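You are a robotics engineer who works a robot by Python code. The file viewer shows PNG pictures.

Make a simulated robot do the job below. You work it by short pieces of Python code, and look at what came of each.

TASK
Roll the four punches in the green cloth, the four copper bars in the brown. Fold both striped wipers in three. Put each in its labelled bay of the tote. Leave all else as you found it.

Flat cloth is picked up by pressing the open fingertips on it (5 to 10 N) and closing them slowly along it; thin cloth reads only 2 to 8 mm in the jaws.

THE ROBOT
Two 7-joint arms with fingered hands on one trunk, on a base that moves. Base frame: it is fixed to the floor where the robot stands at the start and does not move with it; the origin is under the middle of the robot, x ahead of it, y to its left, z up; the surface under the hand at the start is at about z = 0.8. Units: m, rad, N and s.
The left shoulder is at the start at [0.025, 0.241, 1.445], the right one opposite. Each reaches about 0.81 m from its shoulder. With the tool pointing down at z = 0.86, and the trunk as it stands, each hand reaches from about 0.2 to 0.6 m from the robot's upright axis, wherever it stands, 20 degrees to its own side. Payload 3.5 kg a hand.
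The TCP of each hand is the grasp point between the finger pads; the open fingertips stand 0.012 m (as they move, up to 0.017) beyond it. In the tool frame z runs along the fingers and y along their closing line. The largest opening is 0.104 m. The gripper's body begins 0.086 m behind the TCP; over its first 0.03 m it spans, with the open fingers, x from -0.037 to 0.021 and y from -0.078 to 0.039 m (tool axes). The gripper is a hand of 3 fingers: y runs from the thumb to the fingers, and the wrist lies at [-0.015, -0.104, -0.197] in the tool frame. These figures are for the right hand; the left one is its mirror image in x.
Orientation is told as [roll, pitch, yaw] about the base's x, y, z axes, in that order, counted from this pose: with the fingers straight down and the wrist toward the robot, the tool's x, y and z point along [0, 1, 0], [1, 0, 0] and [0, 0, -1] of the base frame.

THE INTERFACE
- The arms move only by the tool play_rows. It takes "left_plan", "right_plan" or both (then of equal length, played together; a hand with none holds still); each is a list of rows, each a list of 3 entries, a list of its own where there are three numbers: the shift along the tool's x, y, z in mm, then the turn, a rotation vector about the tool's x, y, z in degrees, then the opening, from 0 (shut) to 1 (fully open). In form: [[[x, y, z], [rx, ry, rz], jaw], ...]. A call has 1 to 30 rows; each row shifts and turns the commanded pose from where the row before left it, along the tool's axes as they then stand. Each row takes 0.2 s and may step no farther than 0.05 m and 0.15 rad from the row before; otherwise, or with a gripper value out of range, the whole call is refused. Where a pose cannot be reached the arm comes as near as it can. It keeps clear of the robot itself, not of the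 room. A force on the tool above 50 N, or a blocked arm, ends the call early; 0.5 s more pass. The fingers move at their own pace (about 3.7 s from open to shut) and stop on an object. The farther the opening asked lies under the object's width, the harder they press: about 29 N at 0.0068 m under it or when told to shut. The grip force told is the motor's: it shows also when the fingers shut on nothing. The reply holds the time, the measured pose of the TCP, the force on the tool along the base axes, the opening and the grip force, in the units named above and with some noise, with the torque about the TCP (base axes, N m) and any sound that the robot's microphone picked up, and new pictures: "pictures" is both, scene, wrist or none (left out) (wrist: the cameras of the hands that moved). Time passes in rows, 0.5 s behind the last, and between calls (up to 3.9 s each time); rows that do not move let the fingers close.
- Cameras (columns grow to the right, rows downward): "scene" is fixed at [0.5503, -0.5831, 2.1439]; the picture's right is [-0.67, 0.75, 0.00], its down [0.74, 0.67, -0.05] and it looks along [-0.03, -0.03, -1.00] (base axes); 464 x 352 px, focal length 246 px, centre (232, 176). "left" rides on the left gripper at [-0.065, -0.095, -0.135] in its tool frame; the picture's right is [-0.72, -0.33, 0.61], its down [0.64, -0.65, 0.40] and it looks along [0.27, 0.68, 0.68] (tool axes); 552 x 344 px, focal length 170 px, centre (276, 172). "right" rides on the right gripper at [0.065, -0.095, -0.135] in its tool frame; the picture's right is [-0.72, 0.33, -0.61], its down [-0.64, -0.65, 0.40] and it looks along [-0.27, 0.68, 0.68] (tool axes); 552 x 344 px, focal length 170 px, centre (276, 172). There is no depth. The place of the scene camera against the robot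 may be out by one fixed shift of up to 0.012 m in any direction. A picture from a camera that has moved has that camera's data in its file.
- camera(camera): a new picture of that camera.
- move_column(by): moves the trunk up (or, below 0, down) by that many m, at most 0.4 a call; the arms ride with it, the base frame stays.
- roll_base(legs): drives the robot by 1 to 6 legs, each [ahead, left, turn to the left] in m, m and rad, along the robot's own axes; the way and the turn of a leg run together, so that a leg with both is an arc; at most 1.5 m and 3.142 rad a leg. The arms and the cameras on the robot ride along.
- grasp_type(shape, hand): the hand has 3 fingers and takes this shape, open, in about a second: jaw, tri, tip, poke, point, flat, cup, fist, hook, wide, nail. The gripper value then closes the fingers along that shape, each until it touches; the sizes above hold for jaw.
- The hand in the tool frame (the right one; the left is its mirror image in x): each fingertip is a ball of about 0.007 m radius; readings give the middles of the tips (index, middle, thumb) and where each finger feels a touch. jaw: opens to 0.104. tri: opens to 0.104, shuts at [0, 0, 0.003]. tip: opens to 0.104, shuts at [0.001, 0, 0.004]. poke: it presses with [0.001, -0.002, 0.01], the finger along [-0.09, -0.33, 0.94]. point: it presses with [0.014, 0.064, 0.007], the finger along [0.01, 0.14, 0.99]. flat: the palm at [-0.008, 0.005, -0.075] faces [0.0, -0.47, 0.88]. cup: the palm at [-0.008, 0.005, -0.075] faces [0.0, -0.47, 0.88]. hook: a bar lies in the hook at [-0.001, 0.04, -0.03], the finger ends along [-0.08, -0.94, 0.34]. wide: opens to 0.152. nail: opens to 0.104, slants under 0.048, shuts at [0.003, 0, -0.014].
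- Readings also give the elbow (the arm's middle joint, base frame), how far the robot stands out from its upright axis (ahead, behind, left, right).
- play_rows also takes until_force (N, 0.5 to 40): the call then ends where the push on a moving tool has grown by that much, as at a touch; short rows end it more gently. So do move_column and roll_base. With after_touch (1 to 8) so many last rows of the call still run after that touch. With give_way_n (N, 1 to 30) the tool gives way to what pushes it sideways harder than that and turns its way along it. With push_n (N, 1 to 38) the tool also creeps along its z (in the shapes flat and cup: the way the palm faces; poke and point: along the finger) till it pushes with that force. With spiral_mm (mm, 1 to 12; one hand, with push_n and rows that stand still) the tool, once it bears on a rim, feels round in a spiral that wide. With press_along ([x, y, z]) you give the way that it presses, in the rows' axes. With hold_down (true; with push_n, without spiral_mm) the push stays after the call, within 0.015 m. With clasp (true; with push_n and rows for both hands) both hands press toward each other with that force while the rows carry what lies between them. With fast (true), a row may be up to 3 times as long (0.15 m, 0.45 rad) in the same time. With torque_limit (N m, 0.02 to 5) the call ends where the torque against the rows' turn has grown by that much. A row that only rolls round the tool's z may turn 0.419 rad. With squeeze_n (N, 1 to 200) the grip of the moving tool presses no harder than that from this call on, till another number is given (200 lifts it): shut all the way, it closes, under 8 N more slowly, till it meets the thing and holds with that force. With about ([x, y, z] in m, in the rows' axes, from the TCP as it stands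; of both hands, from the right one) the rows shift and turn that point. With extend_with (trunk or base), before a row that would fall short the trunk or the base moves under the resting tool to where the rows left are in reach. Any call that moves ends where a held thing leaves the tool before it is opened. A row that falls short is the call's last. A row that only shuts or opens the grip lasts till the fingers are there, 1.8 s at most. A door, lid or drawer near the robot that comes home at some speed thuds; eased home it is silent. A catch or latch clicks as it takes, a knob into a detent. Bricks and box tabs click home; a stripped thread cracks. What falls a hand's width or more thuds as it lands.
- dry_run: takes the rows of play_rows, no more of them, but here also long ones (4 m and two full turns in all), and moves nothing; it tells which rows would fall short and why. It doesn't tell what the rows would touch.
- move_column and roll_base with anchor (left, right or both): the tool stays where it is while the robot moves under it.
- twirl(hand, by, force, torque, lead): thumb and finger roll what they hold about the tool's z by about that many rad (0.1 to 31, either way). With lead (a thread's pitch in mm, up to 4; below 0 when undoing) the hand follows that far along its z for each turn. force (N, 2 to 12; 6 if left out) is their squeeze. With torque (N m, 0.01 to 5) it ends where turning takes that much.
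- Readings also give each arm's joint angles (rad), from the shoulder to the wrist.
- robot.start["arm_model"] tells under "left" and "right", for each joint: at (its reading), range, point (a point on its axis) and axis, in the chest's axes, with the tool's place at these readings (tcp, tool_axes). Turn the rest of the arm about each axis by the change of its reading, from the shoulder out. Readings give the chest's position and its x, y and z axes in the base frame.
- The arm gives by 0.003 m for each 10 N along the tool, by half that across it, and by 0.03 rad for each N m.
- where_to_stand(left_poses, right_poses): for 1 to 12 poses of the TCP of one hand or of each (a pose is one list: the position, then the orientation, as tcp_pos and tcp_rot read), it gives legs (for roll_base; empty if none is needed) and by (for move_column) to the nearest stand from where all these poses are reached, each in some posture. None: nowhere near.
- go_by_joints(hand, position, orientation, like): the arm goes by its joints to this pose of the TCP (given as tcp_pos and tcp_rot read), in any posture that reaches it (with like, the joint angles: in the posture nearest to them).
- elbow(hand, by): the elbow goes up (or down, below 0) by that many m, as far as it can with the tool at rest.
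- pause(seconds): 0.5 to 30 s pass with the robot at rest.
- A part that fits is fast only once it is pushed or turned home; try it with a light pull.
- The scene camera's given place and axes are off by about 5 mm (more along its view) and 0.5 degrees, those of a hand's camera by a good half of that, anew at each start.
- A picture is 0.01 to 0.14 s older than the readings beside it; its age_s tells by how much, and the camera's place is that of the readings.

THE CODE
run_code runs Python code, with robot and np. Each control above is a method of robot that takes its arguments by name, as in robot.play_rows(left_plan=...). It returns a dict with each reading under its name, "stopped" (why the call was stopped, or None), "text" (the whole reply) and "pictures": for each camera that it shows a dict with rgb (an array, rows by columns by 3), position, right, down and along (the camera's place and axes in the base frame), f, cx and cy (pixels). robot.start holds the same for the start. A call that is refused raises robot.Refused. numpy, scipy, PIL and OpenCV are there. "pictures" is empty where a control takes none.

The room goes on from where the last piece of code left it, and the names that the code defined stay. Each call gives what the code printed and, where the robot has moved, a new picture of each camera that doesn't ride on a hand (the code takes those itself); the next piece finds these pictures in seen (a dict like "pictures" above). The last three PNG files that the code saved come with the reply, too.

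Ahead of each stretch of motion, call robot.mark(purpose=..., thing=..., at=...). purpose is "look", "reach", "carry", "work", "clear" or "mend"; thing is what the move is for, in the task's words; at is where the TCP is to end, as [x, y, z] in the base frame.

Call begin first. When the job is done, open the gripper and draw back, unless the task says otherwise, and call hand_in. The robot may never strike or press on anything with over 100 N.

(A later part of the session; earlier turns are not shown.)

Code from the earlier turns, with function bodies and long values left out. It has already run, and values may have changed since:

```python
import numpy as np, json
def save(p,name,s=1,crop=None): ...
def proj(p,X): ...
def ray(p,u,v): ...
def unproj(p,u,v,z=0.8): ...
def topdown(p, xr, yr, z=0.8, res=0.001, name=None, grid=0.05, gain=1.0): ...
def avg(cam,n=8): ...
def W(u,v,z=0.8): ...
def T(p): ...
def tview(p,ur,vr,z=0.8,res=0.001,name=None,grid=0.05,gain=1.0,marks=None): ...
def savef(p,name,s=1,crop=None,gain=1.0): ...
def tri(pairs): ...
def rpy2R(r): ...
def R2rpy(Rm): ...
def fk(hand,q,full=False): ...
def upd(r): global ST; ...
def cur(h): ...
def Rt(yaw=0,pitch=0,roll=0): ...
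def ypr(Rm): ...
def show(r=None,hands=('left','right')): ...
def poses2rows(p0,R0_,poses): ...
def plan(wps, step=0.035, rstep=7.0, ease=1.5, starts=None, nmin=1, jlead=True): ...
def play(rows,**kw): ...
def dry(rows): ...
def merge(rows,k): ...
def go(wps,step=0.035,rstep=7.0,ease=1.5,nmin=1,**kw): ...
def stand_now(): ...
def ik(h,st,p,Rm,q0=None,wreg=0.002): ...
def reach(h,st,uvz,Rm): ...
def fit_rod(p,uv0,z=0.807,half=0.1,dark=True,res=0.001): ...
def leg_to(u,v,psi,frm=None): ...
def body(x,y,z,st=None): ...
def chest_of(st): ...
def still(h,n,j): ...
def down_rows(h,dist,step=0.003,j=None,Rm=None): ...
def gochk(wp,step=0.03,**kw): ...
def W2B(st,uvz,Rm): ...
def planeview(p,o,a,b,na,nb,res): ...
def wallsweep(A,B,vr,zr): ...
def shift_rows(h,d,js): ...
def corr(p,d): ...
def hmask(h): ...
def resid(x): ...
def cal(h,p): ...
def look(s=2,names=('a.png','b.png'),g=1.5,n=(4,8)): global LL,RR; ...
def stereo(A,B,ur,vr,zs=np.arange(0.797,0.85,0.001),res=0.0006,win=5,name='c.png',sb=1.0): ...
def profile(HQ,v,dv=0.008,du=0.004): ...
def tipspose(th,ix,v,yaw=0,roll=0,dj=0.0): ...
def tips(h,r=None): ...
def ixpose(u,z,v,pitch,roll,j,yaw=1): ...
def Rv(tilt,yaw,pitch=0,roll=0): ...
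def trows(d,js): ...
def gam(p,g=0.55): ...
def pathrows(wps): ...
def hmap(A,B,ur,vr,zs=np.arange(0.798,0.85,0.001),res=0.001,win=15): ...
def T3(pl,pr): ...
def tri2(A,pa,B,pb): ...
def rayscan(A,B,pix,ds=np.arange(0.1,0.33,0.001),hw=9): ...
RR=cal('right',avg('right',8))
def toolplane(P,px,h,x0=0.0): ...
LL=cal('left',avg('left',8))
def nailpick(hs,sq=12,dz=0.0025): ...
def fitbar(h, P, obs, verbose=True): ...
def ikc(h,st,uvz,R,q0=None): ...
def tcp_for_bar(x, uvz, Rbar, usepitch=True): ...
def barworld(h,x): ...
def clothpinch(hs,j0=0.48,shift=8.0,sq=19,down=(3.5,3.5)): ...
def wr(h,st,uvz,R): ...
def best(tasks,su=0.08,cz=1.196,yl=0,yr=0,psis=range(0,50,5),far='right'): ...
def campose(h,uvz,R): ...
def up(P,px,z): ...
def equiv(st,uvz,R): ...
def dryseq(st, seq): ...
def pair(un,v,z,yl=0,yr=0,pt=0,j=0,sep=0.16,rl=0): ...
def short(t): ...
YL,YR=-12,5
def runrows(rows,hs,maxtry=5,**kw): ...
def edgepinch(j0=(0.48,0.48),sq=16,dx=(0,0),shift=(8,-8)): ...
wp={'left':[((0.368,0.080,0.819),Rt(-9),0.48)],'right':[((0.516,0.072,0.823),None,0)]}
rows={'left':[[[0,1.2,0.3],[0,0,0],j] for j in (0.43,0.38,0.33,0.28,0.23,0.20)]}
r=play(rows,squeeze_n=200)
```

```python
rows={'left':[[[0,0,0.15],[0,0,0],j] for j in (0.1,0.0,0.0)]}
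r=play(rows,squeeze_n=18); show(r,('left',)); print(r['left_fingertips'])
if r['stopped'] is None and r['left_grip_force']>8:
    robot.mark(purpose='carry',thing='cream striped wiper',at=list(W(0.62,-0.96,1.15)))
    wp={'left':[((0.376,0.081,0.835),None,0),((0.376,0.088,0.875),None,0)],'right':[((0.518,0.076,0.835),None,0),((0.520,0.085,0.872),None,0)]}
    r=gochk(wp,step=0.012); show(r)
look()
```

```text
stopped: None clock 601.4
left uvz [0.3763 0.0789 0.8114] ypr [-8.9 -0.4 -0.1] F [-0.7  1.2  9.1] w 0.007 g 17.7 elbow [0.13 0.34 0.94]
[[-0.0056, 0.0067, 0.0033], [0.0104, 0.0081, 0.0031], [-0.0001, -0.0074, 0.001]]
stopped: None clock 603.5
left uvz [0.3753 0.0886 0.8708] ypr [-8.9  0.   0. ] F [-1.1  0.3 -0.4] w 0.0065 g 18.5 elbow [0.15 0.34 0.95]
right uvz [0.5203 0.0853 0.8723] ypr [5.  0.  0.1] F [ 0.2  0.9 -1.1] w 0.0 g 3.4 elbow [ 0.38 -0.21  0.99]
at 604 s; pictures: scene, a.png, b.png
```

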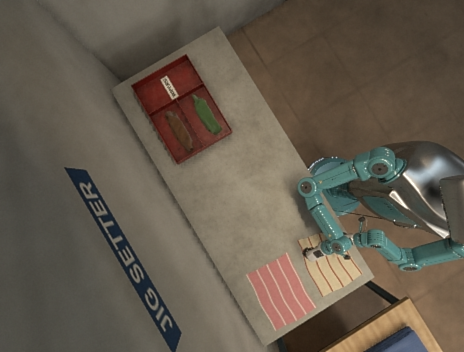

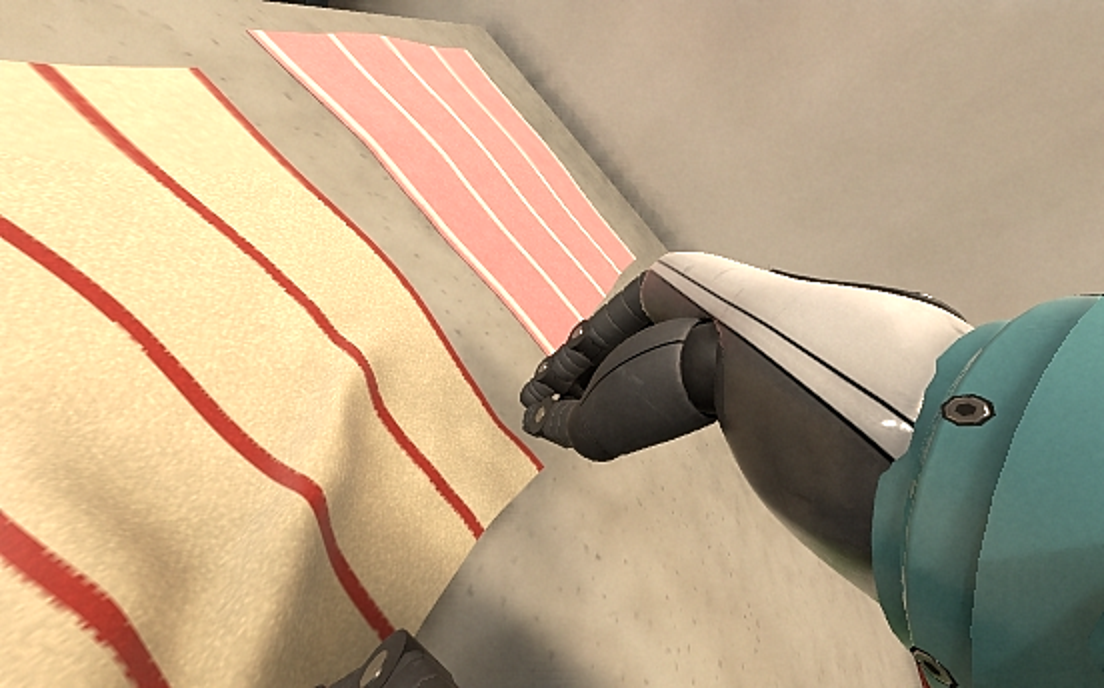

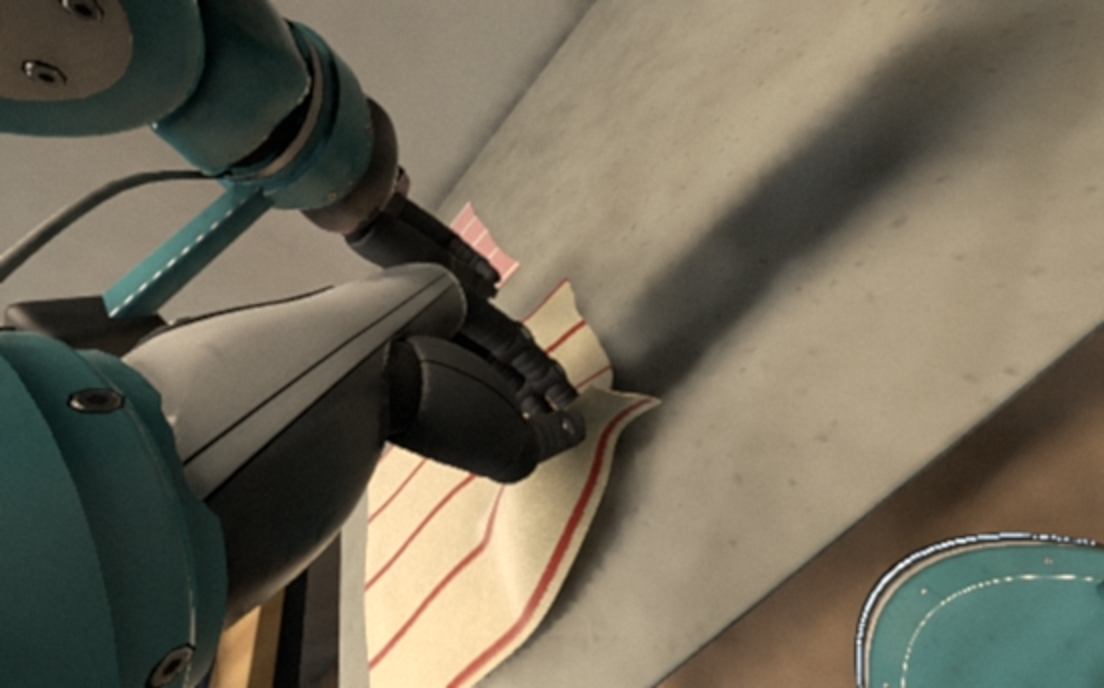

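```python
print('far corner',up(RR,(543,468),0.801),'stripe',up(RR,(481,536),0.801),'side',up(RR,(490,408),0.801))
robot.mark(purpose='mend',thing='cream striped wiper: pinch the far corner anew',at=list(W(0.525,0.075,0.812)))
c=up(RR,(543,468),0.801)
wp={'left':[((0.378,0.082,0.83),None,0)],'right':[((c[0]-0.040,0.076,0.832),Rt(3),0.48)]}
rows,_=plan(wp,step=0.006,nmin=9); print(len(rows['left']),[round(x[2],2) for x in rows['right']])
js=np.minimum(0.48,0.06*np.arange(1,len(rows['right'])+1))
for x,j in zip(rows['right'],js): x[2]=float(j)
r=play(rows); show(r); tips('right')
look()
tview(RR,(0.42,0.66),(0.02,0.26),z=0.801,res=0.0003,name='c.png',gain=1.0,grid=0.02)
```

```text
far corner [0.534 0.035 0.801] stripe [0.477 0.052 0.801] side [0.542 0.091 0.801]
10 [0.02, 0.07, 0.13, 0.18, 0.24, 0.3, 0.35, 0.41, 0.46, 0.48]
stopped: None clock 606.9
left uvz [0.3778 0.0817 0.8299] ypr [-8.9  0.   0. ] F [-1.2  0.7  0.1] w 0.0067 g 17.7 elbow [0.14 0.34 0.94]
right uvz [0.494  0.0762 0.832 ] ypr [ 3.  -0.1  0.1] F [-0.3  0.5 -0.3] w 0.0475 g 0.1 elbow [ 0.36 -0.22  0.98]
right index [0.5252 0.0839 0.829 ] thumb [0.4617 0.0744 0.8287] touch []
at 607 s; pictures: scene, a.png, b.png, c.png
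```

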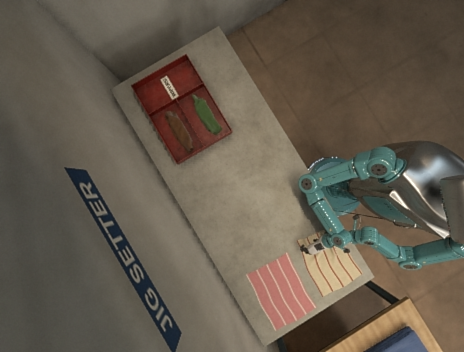

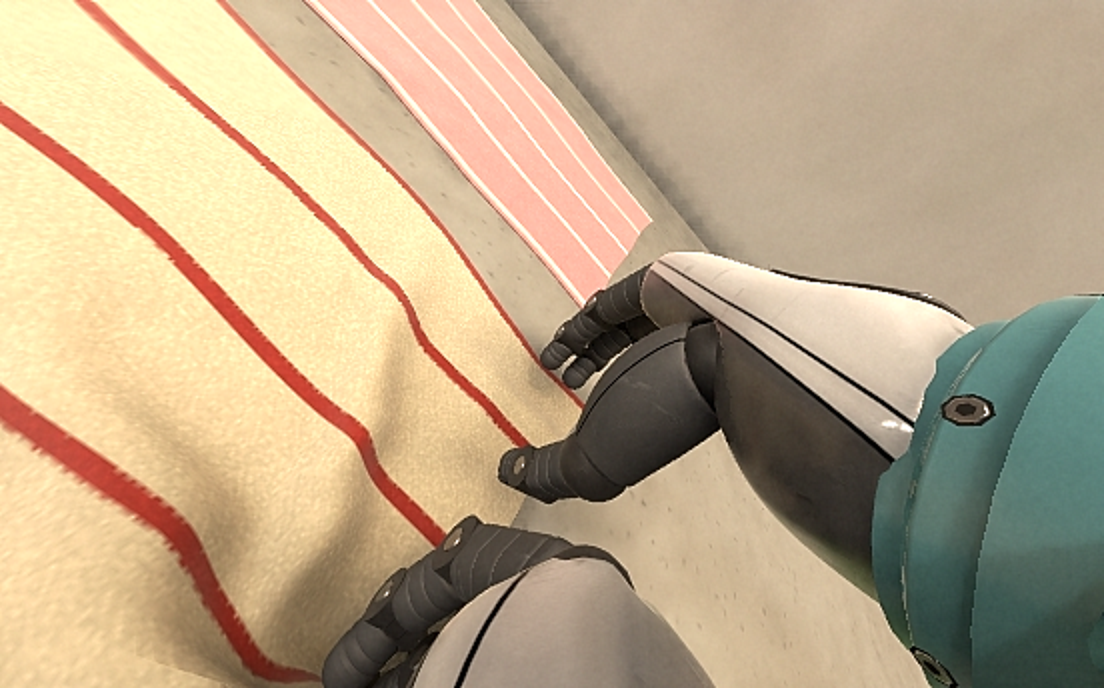

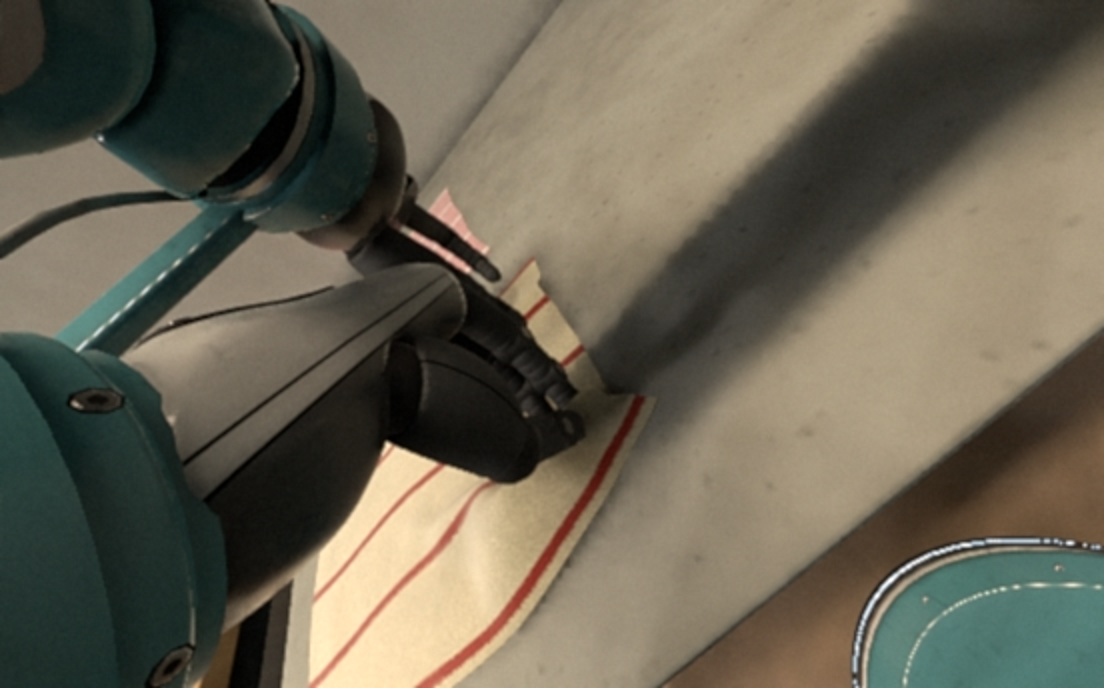

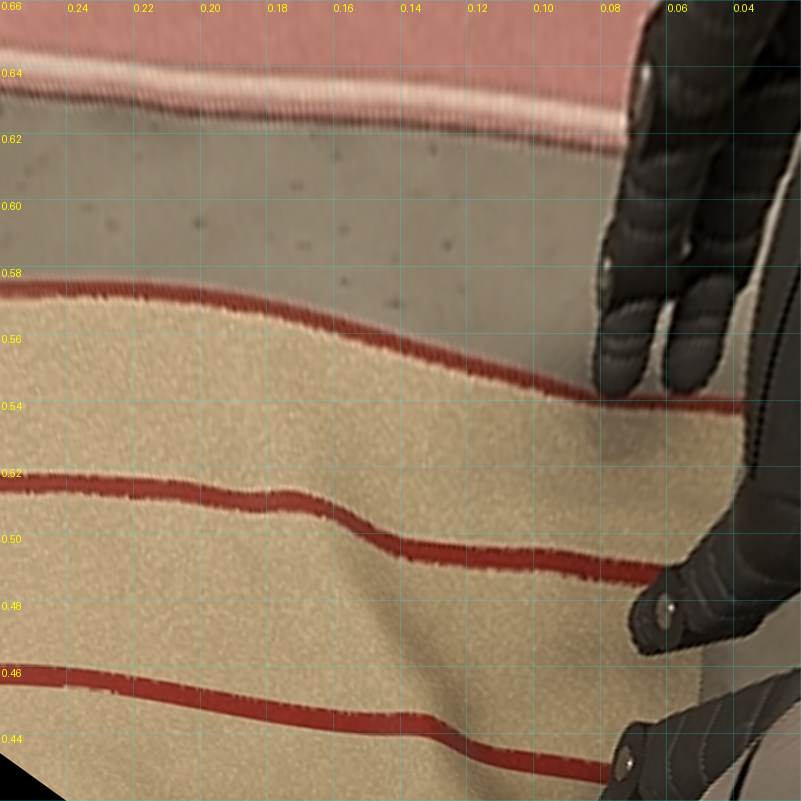

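```python
wp={'left':[((0.378,0.079,0.827),Rt(-9,-15),0)],'right':[((0.5015,0.065,0.819),Rt(-3),0.48)]}
r=gochk(wp,step=0.006,rstep=4); show(r); tips('right')
rows={'right':[[[0,0,2.5],[0,0,0],0.48],[[0,0,2.5],[0,0,0],0.48]]+still('right',3,0.48)}
r=play(rows,push_n=6.5); show(r,('right',)); print(r.get('right_mean force'))
rows={'right':[[[0,-1.3,0.3],[0,0,0],j] for j in (0.43,0.38,0.33,0.28,0.23,0.20)]}
r=play(rows,squeeze_n=200); show(r,('right',)); print(r['right_fingertips'])
if r['stopped'] is None and r['right_gripper_width']<0.026:
    rows={'right':[[[0,0,0.15],[0,0,0],j] for j in (0.1,0.0,0.0)]}
    r=play(rows,squeeze_n=18); show(r,('right',)); print(r['right_fingertips'])
look()
savef(RR,'c.png',s=7,crop=(200,150,340,280),gain=1.1)
```

```text
stopped: None clock 608.7
left uvz [0.3775 0.0788 0.8272] ypr [ -8.9 -14.9  -0.2] F [-0.4  0.8 -0.3] w 0.0067 g 17.9 elbow [0.1  0.36 0.93]
right uvz [0.5014 0.0647 0.8197] ypr [-3.1  0.1 -0.2] F [-0.3  0.3  0.2] w 0.0475 g 0.0 elbow [ 0.35 -0.22  0.97]
right index [0.5332 0.069  0.8165] thumb [0.4691 0.0664 0.8166] touch []
stopped: None clock 610.0
right uvz [0.5022 0.0647 0.8125] ypr [-3.1  0.  -0.1] F [0.2 1.1 5.3] w 0.05 g 0.1 elbow [ 0.35 -0.22  0.97]
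[-0.12, 0.17, 6.69]
stopped: None clock 611.6
right uvz [0.4944 0.0657 0.812 ] ypr [-3.2 -0.2  0. ] F [-0.3  1.2  8.4] w 0.0194 g 0.1 elbow [ 0.35 -0.22  0.97]
[[0.0058, 0.0151, 0.0036], [-0.0109, 0.0151, 0.0031], [0.0001, -0.0161, 0.0026]]
stopped: None clock 613.0
right uvz [0.4937 0.0649 0.811 ] ypr [-3.2  0.   0. ] F [-0.3  0.5  6.2] w 0.0092 g 18.3 elbow [ 0.35 -0.22  0.97]
[[0.006, 0.0082, 0.0015], [-0.0106, 0.0065, 0.0014], [0.0027, -0.0034, 0.0002]]
at 613 s; pictures: scene, a.png, b.png, c.png
```

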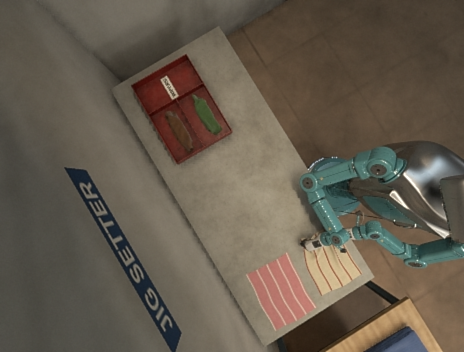

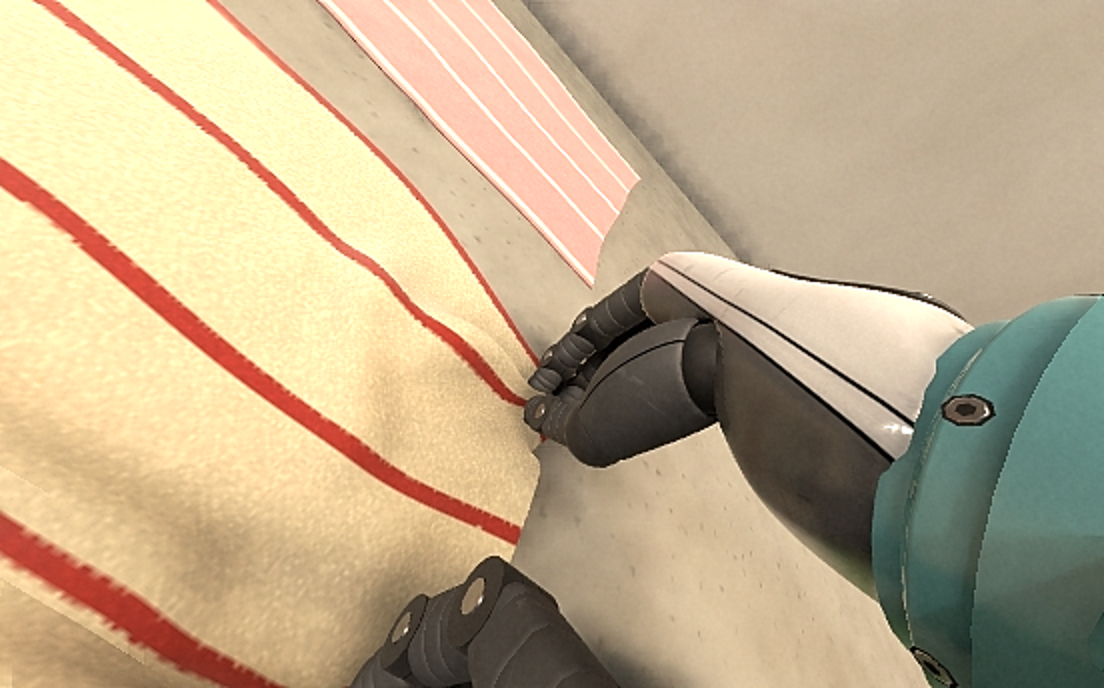

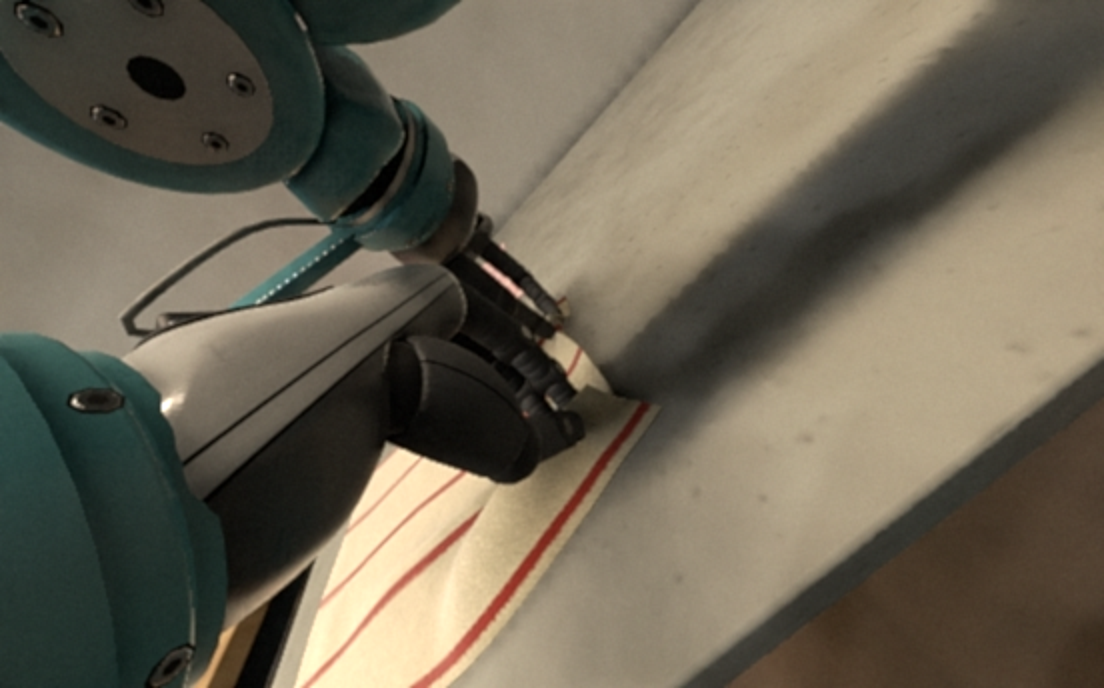

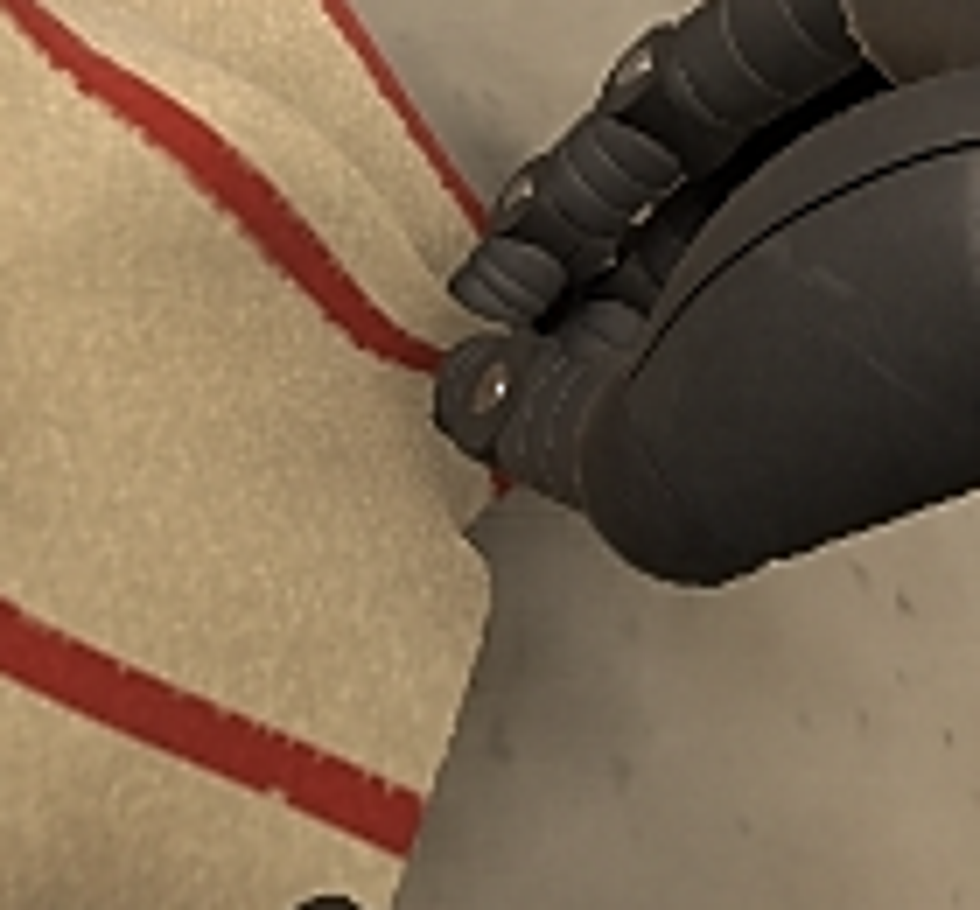

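```python
robot.mark(purpose='carry',thing='cream striped wiper',at=list(W(0.62,-0.96,1.15)))
wp={'left':[((0.378,0.082,0.845),Rt(-9,-13),0),((0.380,0.095,0.90),Rt(-9,-12),0)],'right':[((0.498,0.072,0.842),Rt(-2),0),((0.510,0.090,0.90),Rt(0,-2),0)]}
r=gochk(wp,step=0.014); show(r)
look()
```

```text
stopped: None clock 615.4
left uvz [0.3804 0.0952 0.9003] ypr [ -9.  -12.5   0.3] F [ 1.2  0.3 -1.1] w 0.0067 g 18.1 elbow [0.14 0.36 0.94]
right uvz [0.5101 0.0901 0.8973] ypr [ 0.1 -1.6 -0.1] F [-2.1  1.1 -1. ] w 0.0032 g 17.6 elbow [ 0.38 -0.19  1.  ]
at 615 s; pictures: scene, a.png, b.png
```

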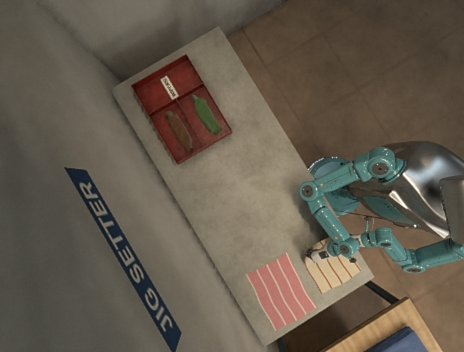

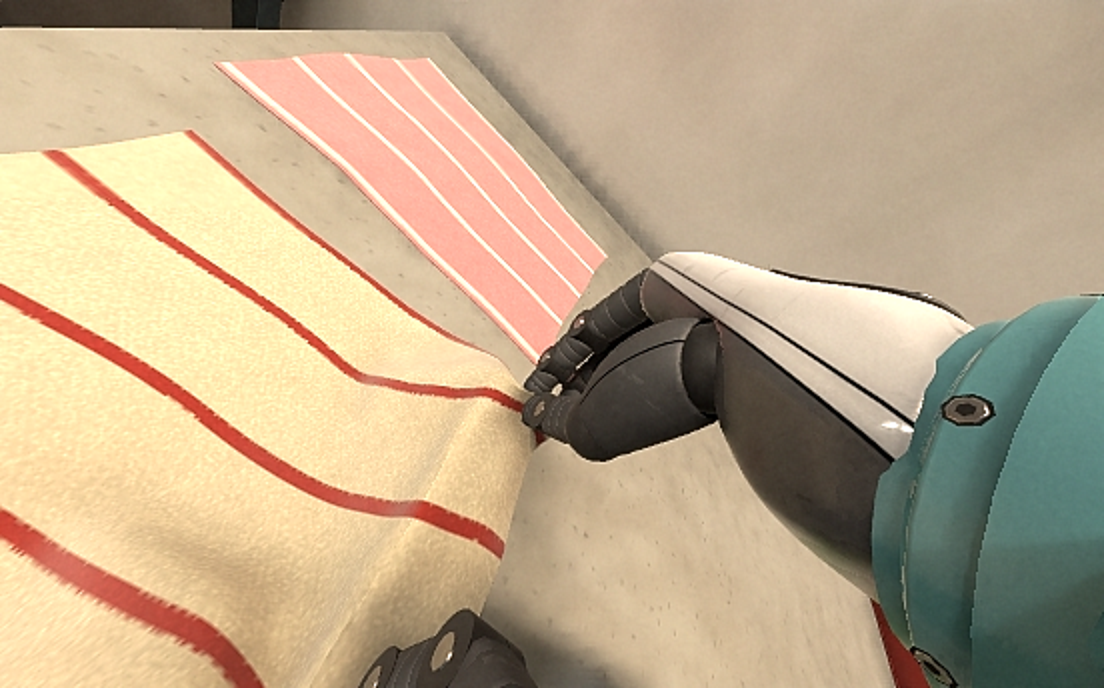

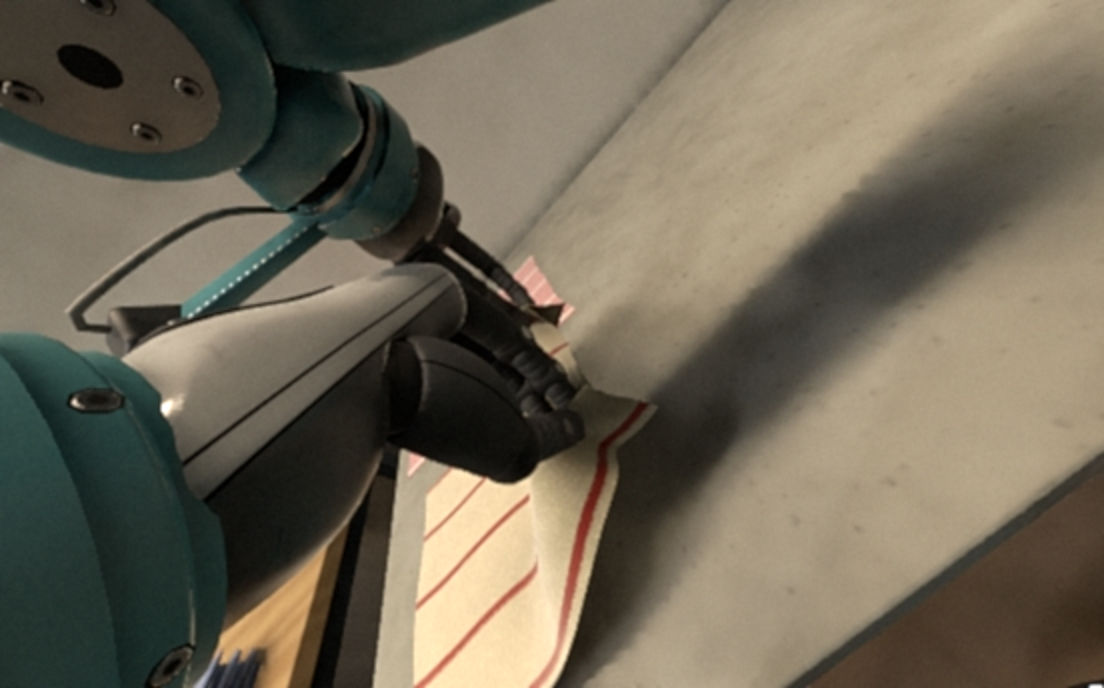

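```python
stB=(0.055,-1.04,18,1.196)
SEP=0.126
def wpair(uc,v,z,pl=-12,pr=-2,yl=-9,yr=0,j=0,sep=None):
    s=SEP if sep is None else sep
    return {'left':((uc-s/2,v+0.002,z),Rt(yl,pl),j),'right':((uc+s/2,v-0.002,z),Rt(yr,pr),j)}
def seq2wp(seq): return {h:[s[h] for s in seq] for h in seq[0]}
def conv(st,s): return {h:equiv(st,s[h][0],s[h][1])+(s[h][2],) for h in s}
end=conv(stB,wpair(0.70,-0.965,1.185,pl=-26,pr=-18)); print(end['left'][0],end['right'][0])
seq=[wpair(0.447,0.115,0.99,pl=-15,pr=-5),wpair(0.455,0.125,1.08,pl=-21,pr=-11),wpair(0.485,0.125,1.15,pl=-26,pr=-17),wpair(0.56,0.12,1.18,pl=-26,pr=-18),end]
rows,_=plan(seq2wp(seq),step=0.026); print(len(rows['left'])); t=dry(rows)['text']; print(short(t))
print(short(dryseq(stB,[wpair(0.70,-0.965,1.185,pl=-26,pr=-18),wpair(0.70,-0.96,1.12,pl=-22,pr=-13),wpair(0.70,-1.09,1.0,pl=-16,pr=-6),wpair(0.70,-0.975,0.90),wpair(0.70,-1.075,0.825),wpair(0.70,-1.075,0.825,j=0.48,sep=0.16,pl=-5)])))
if t.startswith('every'):
    r=play(rows); show(r)
    look()
```

```text
(np.float64(0.5853646279441035), np.float64(0.12178524204637854), 1.1843000000000001) (np.float64(0.7114245047244415), np.float64(0.12273785221111286), 1.1843000000000001)
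19
every row is in reach

every row is in reach

stopped: None clock 619.7
left uvz [0.5873 0.1218 1.1826] ypr [ -6.8 -25.7  -0.4] F [-0.5 -0.4 -1.2] w 0.0067 g 18.4 elbow [0.27 0.37 1.19]
right uvz [0.7098 0.1239 1.1853] ypr [  2.3 -18.4  -0.1] F [ 0.4 -0.3 -0.2] w 0.0032 g 18.4 elbow [ 0.44 -0.15  1.27]
at 620 s; pictures: scene, a.png, b.png
```

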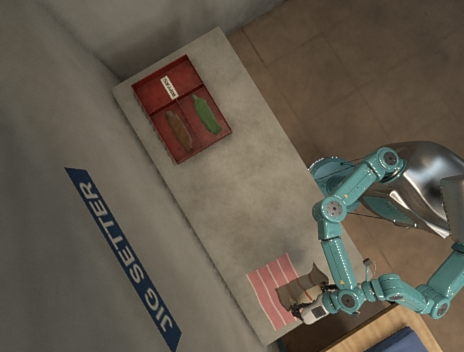

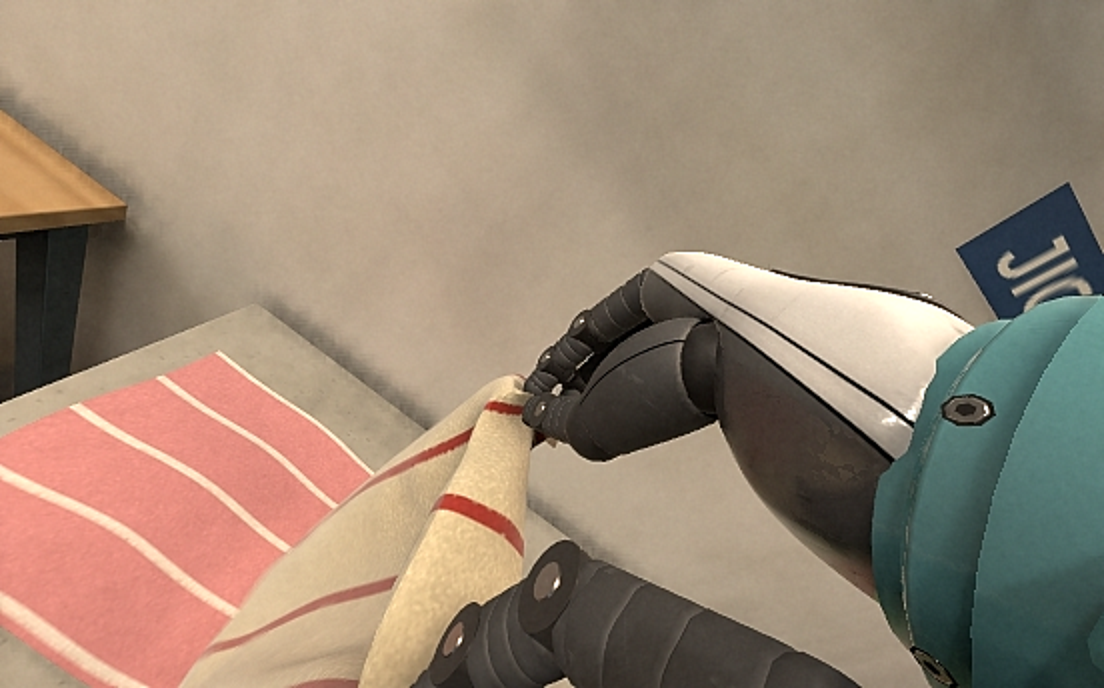

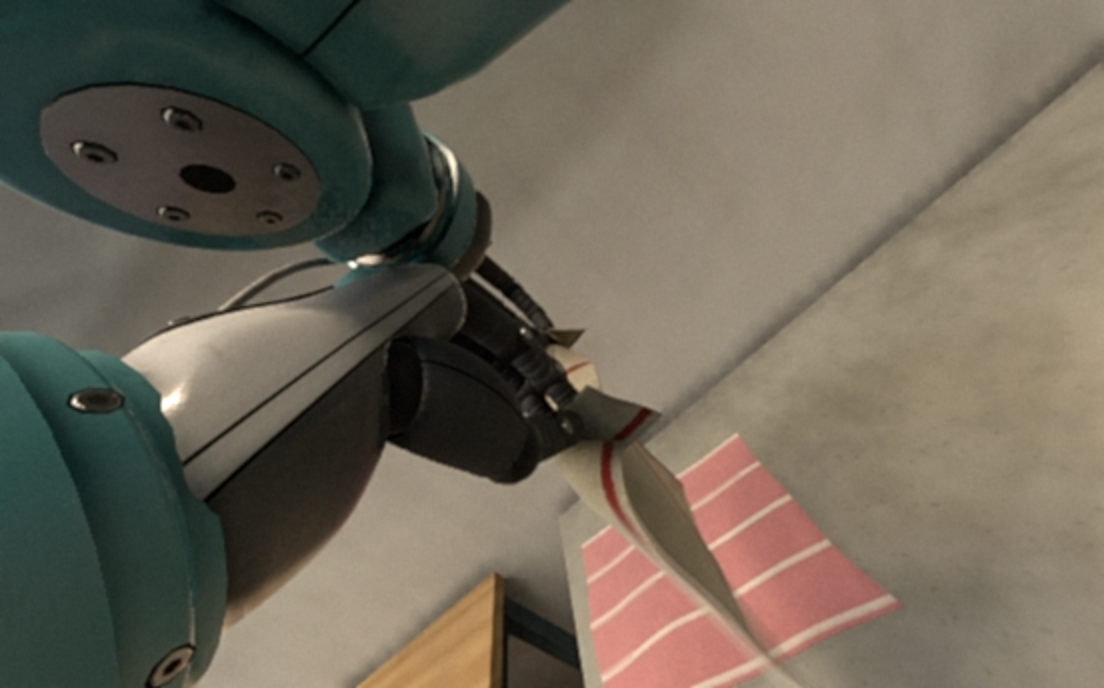

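```python
S=avg('scene',6); savef(S,'c.png',s=6,crop=(240,230,380,340))
leg=leg_to(*stB[:3]); print(leg)
r=upd(robot.roll_base(legs=[leg])); show(r); print(stand_now(),'cut short' in r['text'])
look()
S=avg('scene',8); savef(S,'c.png',s=7,crop=(110,10,260,170),gain=1.3)
```

```text
[-0.30246504398376023, -1.0192089362943098, -0.03929203673205107]
stopped: None clock 628.4
left uvz [ 0.6364 -0.9962  1.1826] ypr [-10.7 -25.8  -0.4] F [ 0.   0.2 -1.1] w 0.0067 g 18.1 elbow [ 0.34 -0.73  1.19]
right uvz [ 0.759  -1.0032  1.1852] ypr [ -1.6 -18.5  -0. ] F [ 0.9  0.4 -0.6] w 0.0032 g 17.1 elbow [ 0.47 -1.25  1.27]
(np.float64(0.04695205996923802), np.float64(-1.0541970755340984), np.float64(16.52704220486918), 1.1968) False
at 630 s; pictures: scene, a.png, b.png, c.png
```

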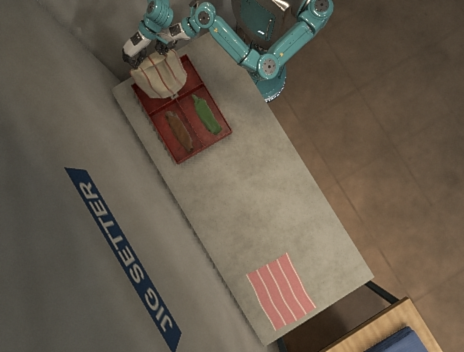

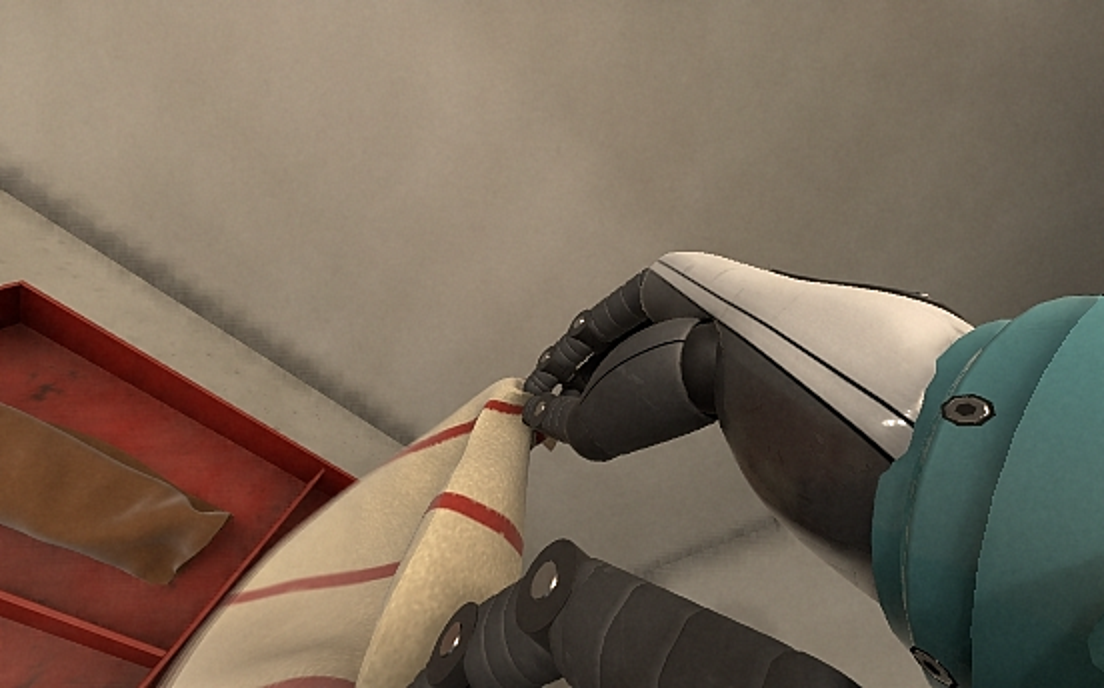

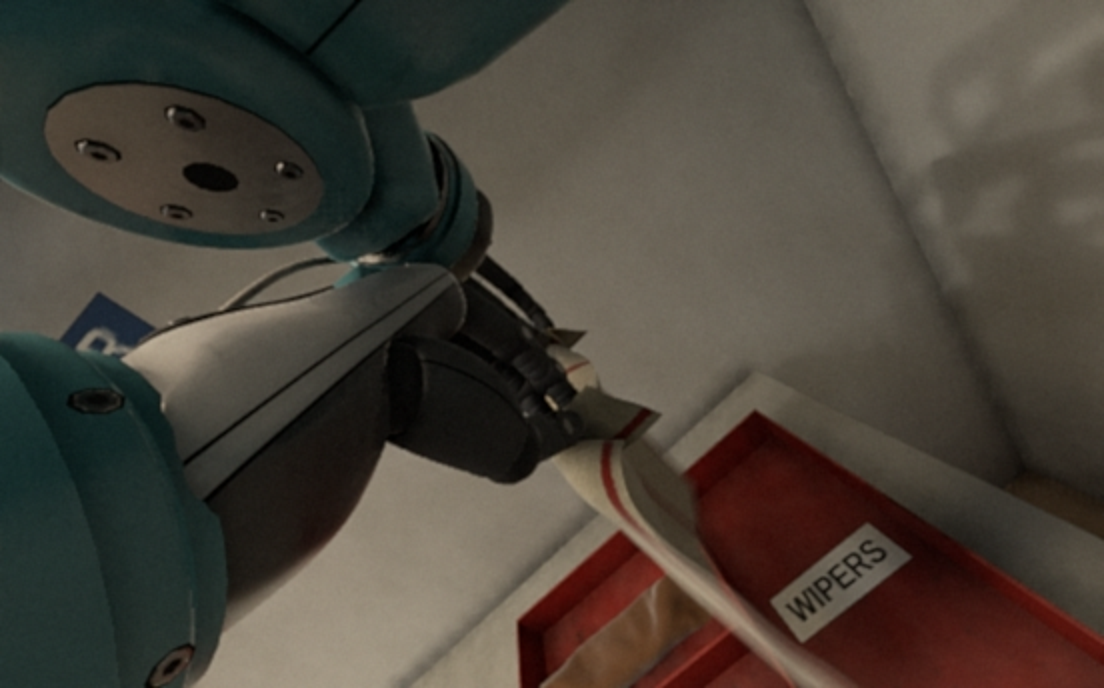

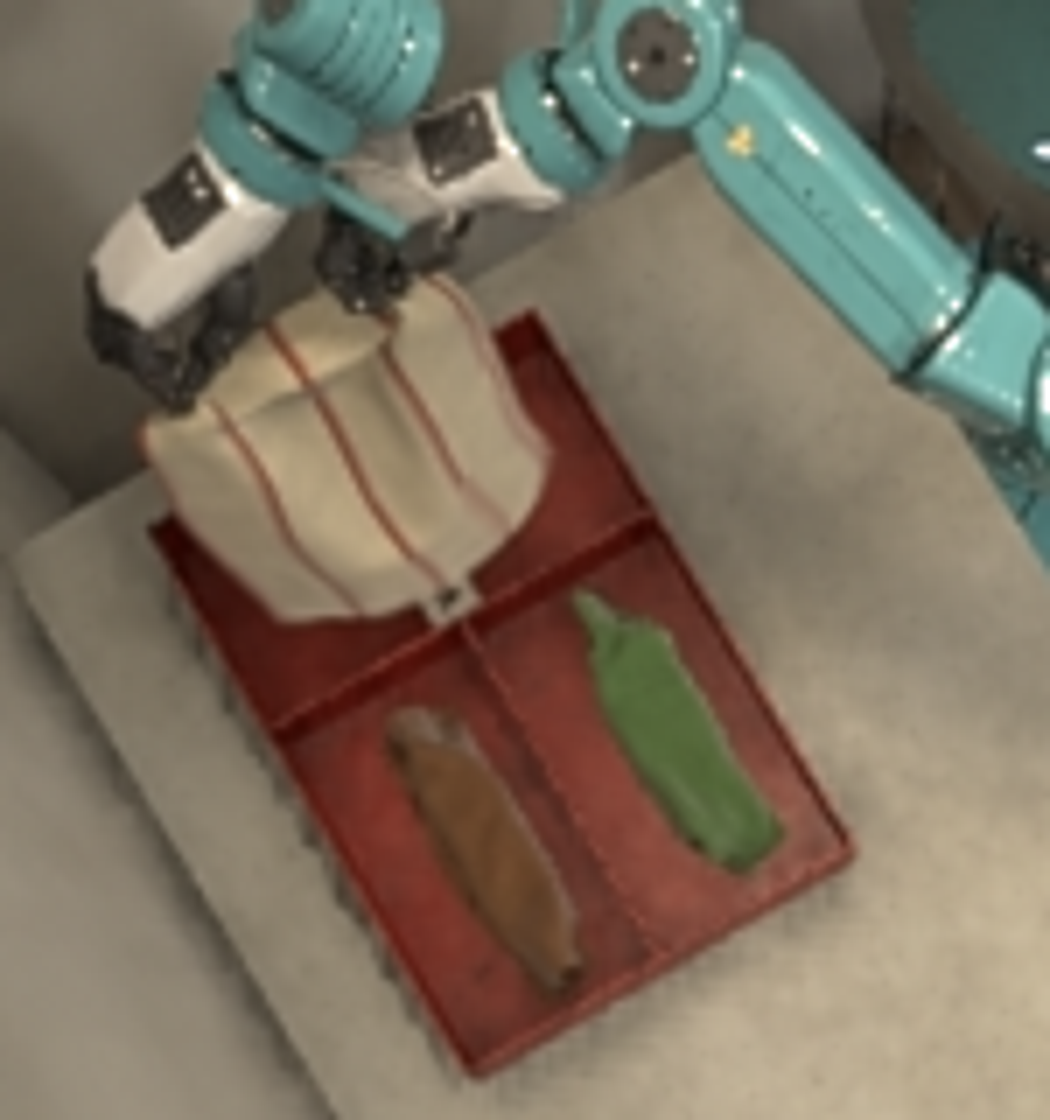

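```python
def ups(px,z,P=None):
    P=S if P is None else P
    return up(P,(px[0]*2,px[1]*2),z)
c7=lambda x,y:(x/7+110,y/7+10)
print('tote corners (scene)',[ups(c7(*p),0.86) for p in [(533,312),(152,527),(855,853),(477,1077)]],'divider',[ups(c7(*p),0.853) for p in [(655,510),(272,730)]])
print('tote corners (left cam)',up(LL,(756,410),0.86),up(LL,(517,621),0.86),'divider far',up(LL,(622,531),0.853))
for z in (0.865,0.875,0.89):
    print(z,[ups(c7(*p),z) for p in [(280,620),(365,615),(445,585),(510,530),(550,455)]])
print('hands',ups(c7(175,400),1.18),ups(c7(365,300),1.18))
tview(LL,(0.5,0.92),(-1.2,-0.85),z=0.86,res=0.0006,name='a.png',gain=1.8)
tview(RR,(0.5,0.92),(-1.2,-0.75),z=0.86,res=0.0006,name='b.png',gain=1.2)
```

```text
tote corners (scene) [array([ 0.541, -1.129,  0.86 ]), array([ 0.873, -1.135,  0.86 ]), array([ 0.546, -0.645,  0.86 ]), array([ 0.875, -0.646,  0.86 ])] divider [array([ 0.539, -0.952,  0.853]), array([ 0.875, -0.956,  0.853])]
tote corners (left cam) [ 0.863 -1.124  0.86 ] [ 0.868 -0.65   0.86 ] divider far [ 0.869 -0.865  0.853]
0.865 [array([ 0.826, -1.02 ,  0.865]), array([ 0.769, -0.99 ,  0.865]), array([ 0.706, -0.979,  0.865]), array([ 0.642, -0.99 ,  0.865]), array([ 0.587, -1.024,  0.865])]
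0.875 [array([ 0.825, -1.015,  0.875]), array([ 0.769, -0.986,  0.875]), array([ 0.706, -0.974,  0.875]), array([ 0.643, -0.985,  0.875]), array([ 0.588, -1.019,  0.875])]
0.89 [array([ 0.823, -1.008,  0.89 ]), array([ 0.768, -0.979,  0.89 ]), array([ 0.706, -0.967,  0.89 ]), array([ 0.643, -0.978,  0.89 ]), array([ 0.589, -1.012,  0.89 ])]
hands [ 0.781 -1.008  1.18 ] [ 0.659 -1.002  1.18 ]
at 630 s; pictures: a.png, b.png
```

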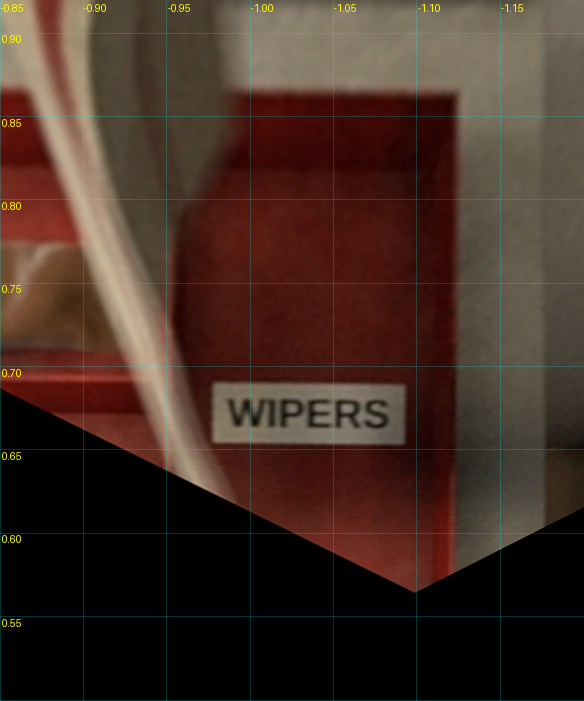

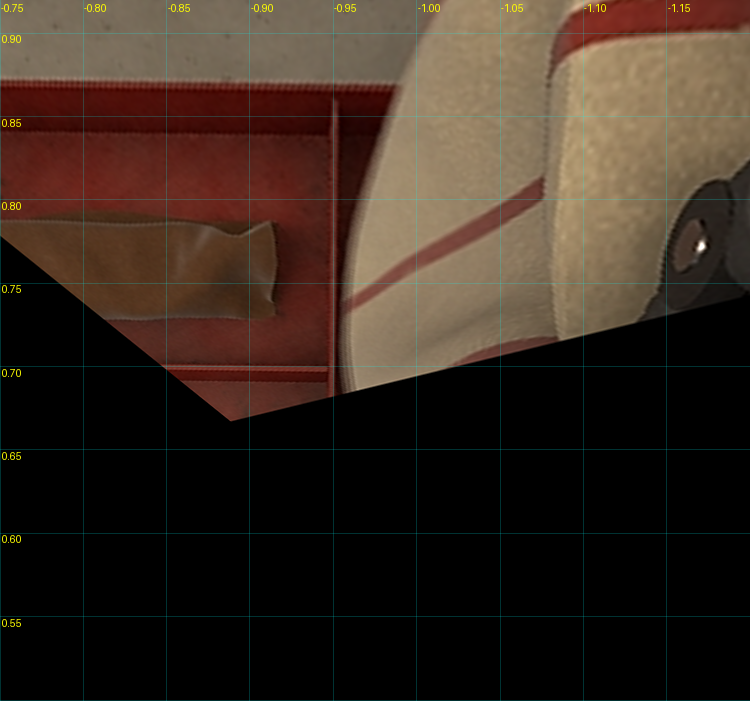

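```python
robot.mark(purpose='work',thing='cream striped wiper: fold in three into the WIPERS bay',at=list(W(0.763,-1.064,0.825)))
seq=[wpair(0.699,-0.999,1.128,pl=-23,pr=-14),wpair(0.699,-1.016,1.103,pl=-22,pr=-13),wpair(0.699,-1.117,1.006,pl=-17,pr=-7)]
r=gochk(seq2wp(seq),step=0.014); show(r)
look()
S=avg('scene',8); savef(S,'c.png',s=8,crop=(110,10,240,140),gain=1.3)
```

```text
stopped: None clock 634.3
left uvz [ 0.6358 -1.1152  1.006 ] ypr [ -8.8 -16.8   0. ] F [ 0.1  0.  -0.5] w 0.0067 g 17.4 elbow [ 0.34 -0.83  1.16]
right uvz [ 0.7623 -1.12    1.0061] ypr [ 0.1 -6.9 -0.2] F [-0.2  1.2  0. ] w 0.0032 g 17.9 elbow [ 0.47 -1.36  1.18]
at 634 s; pictures: scene, a.png, b.png, c.png
```

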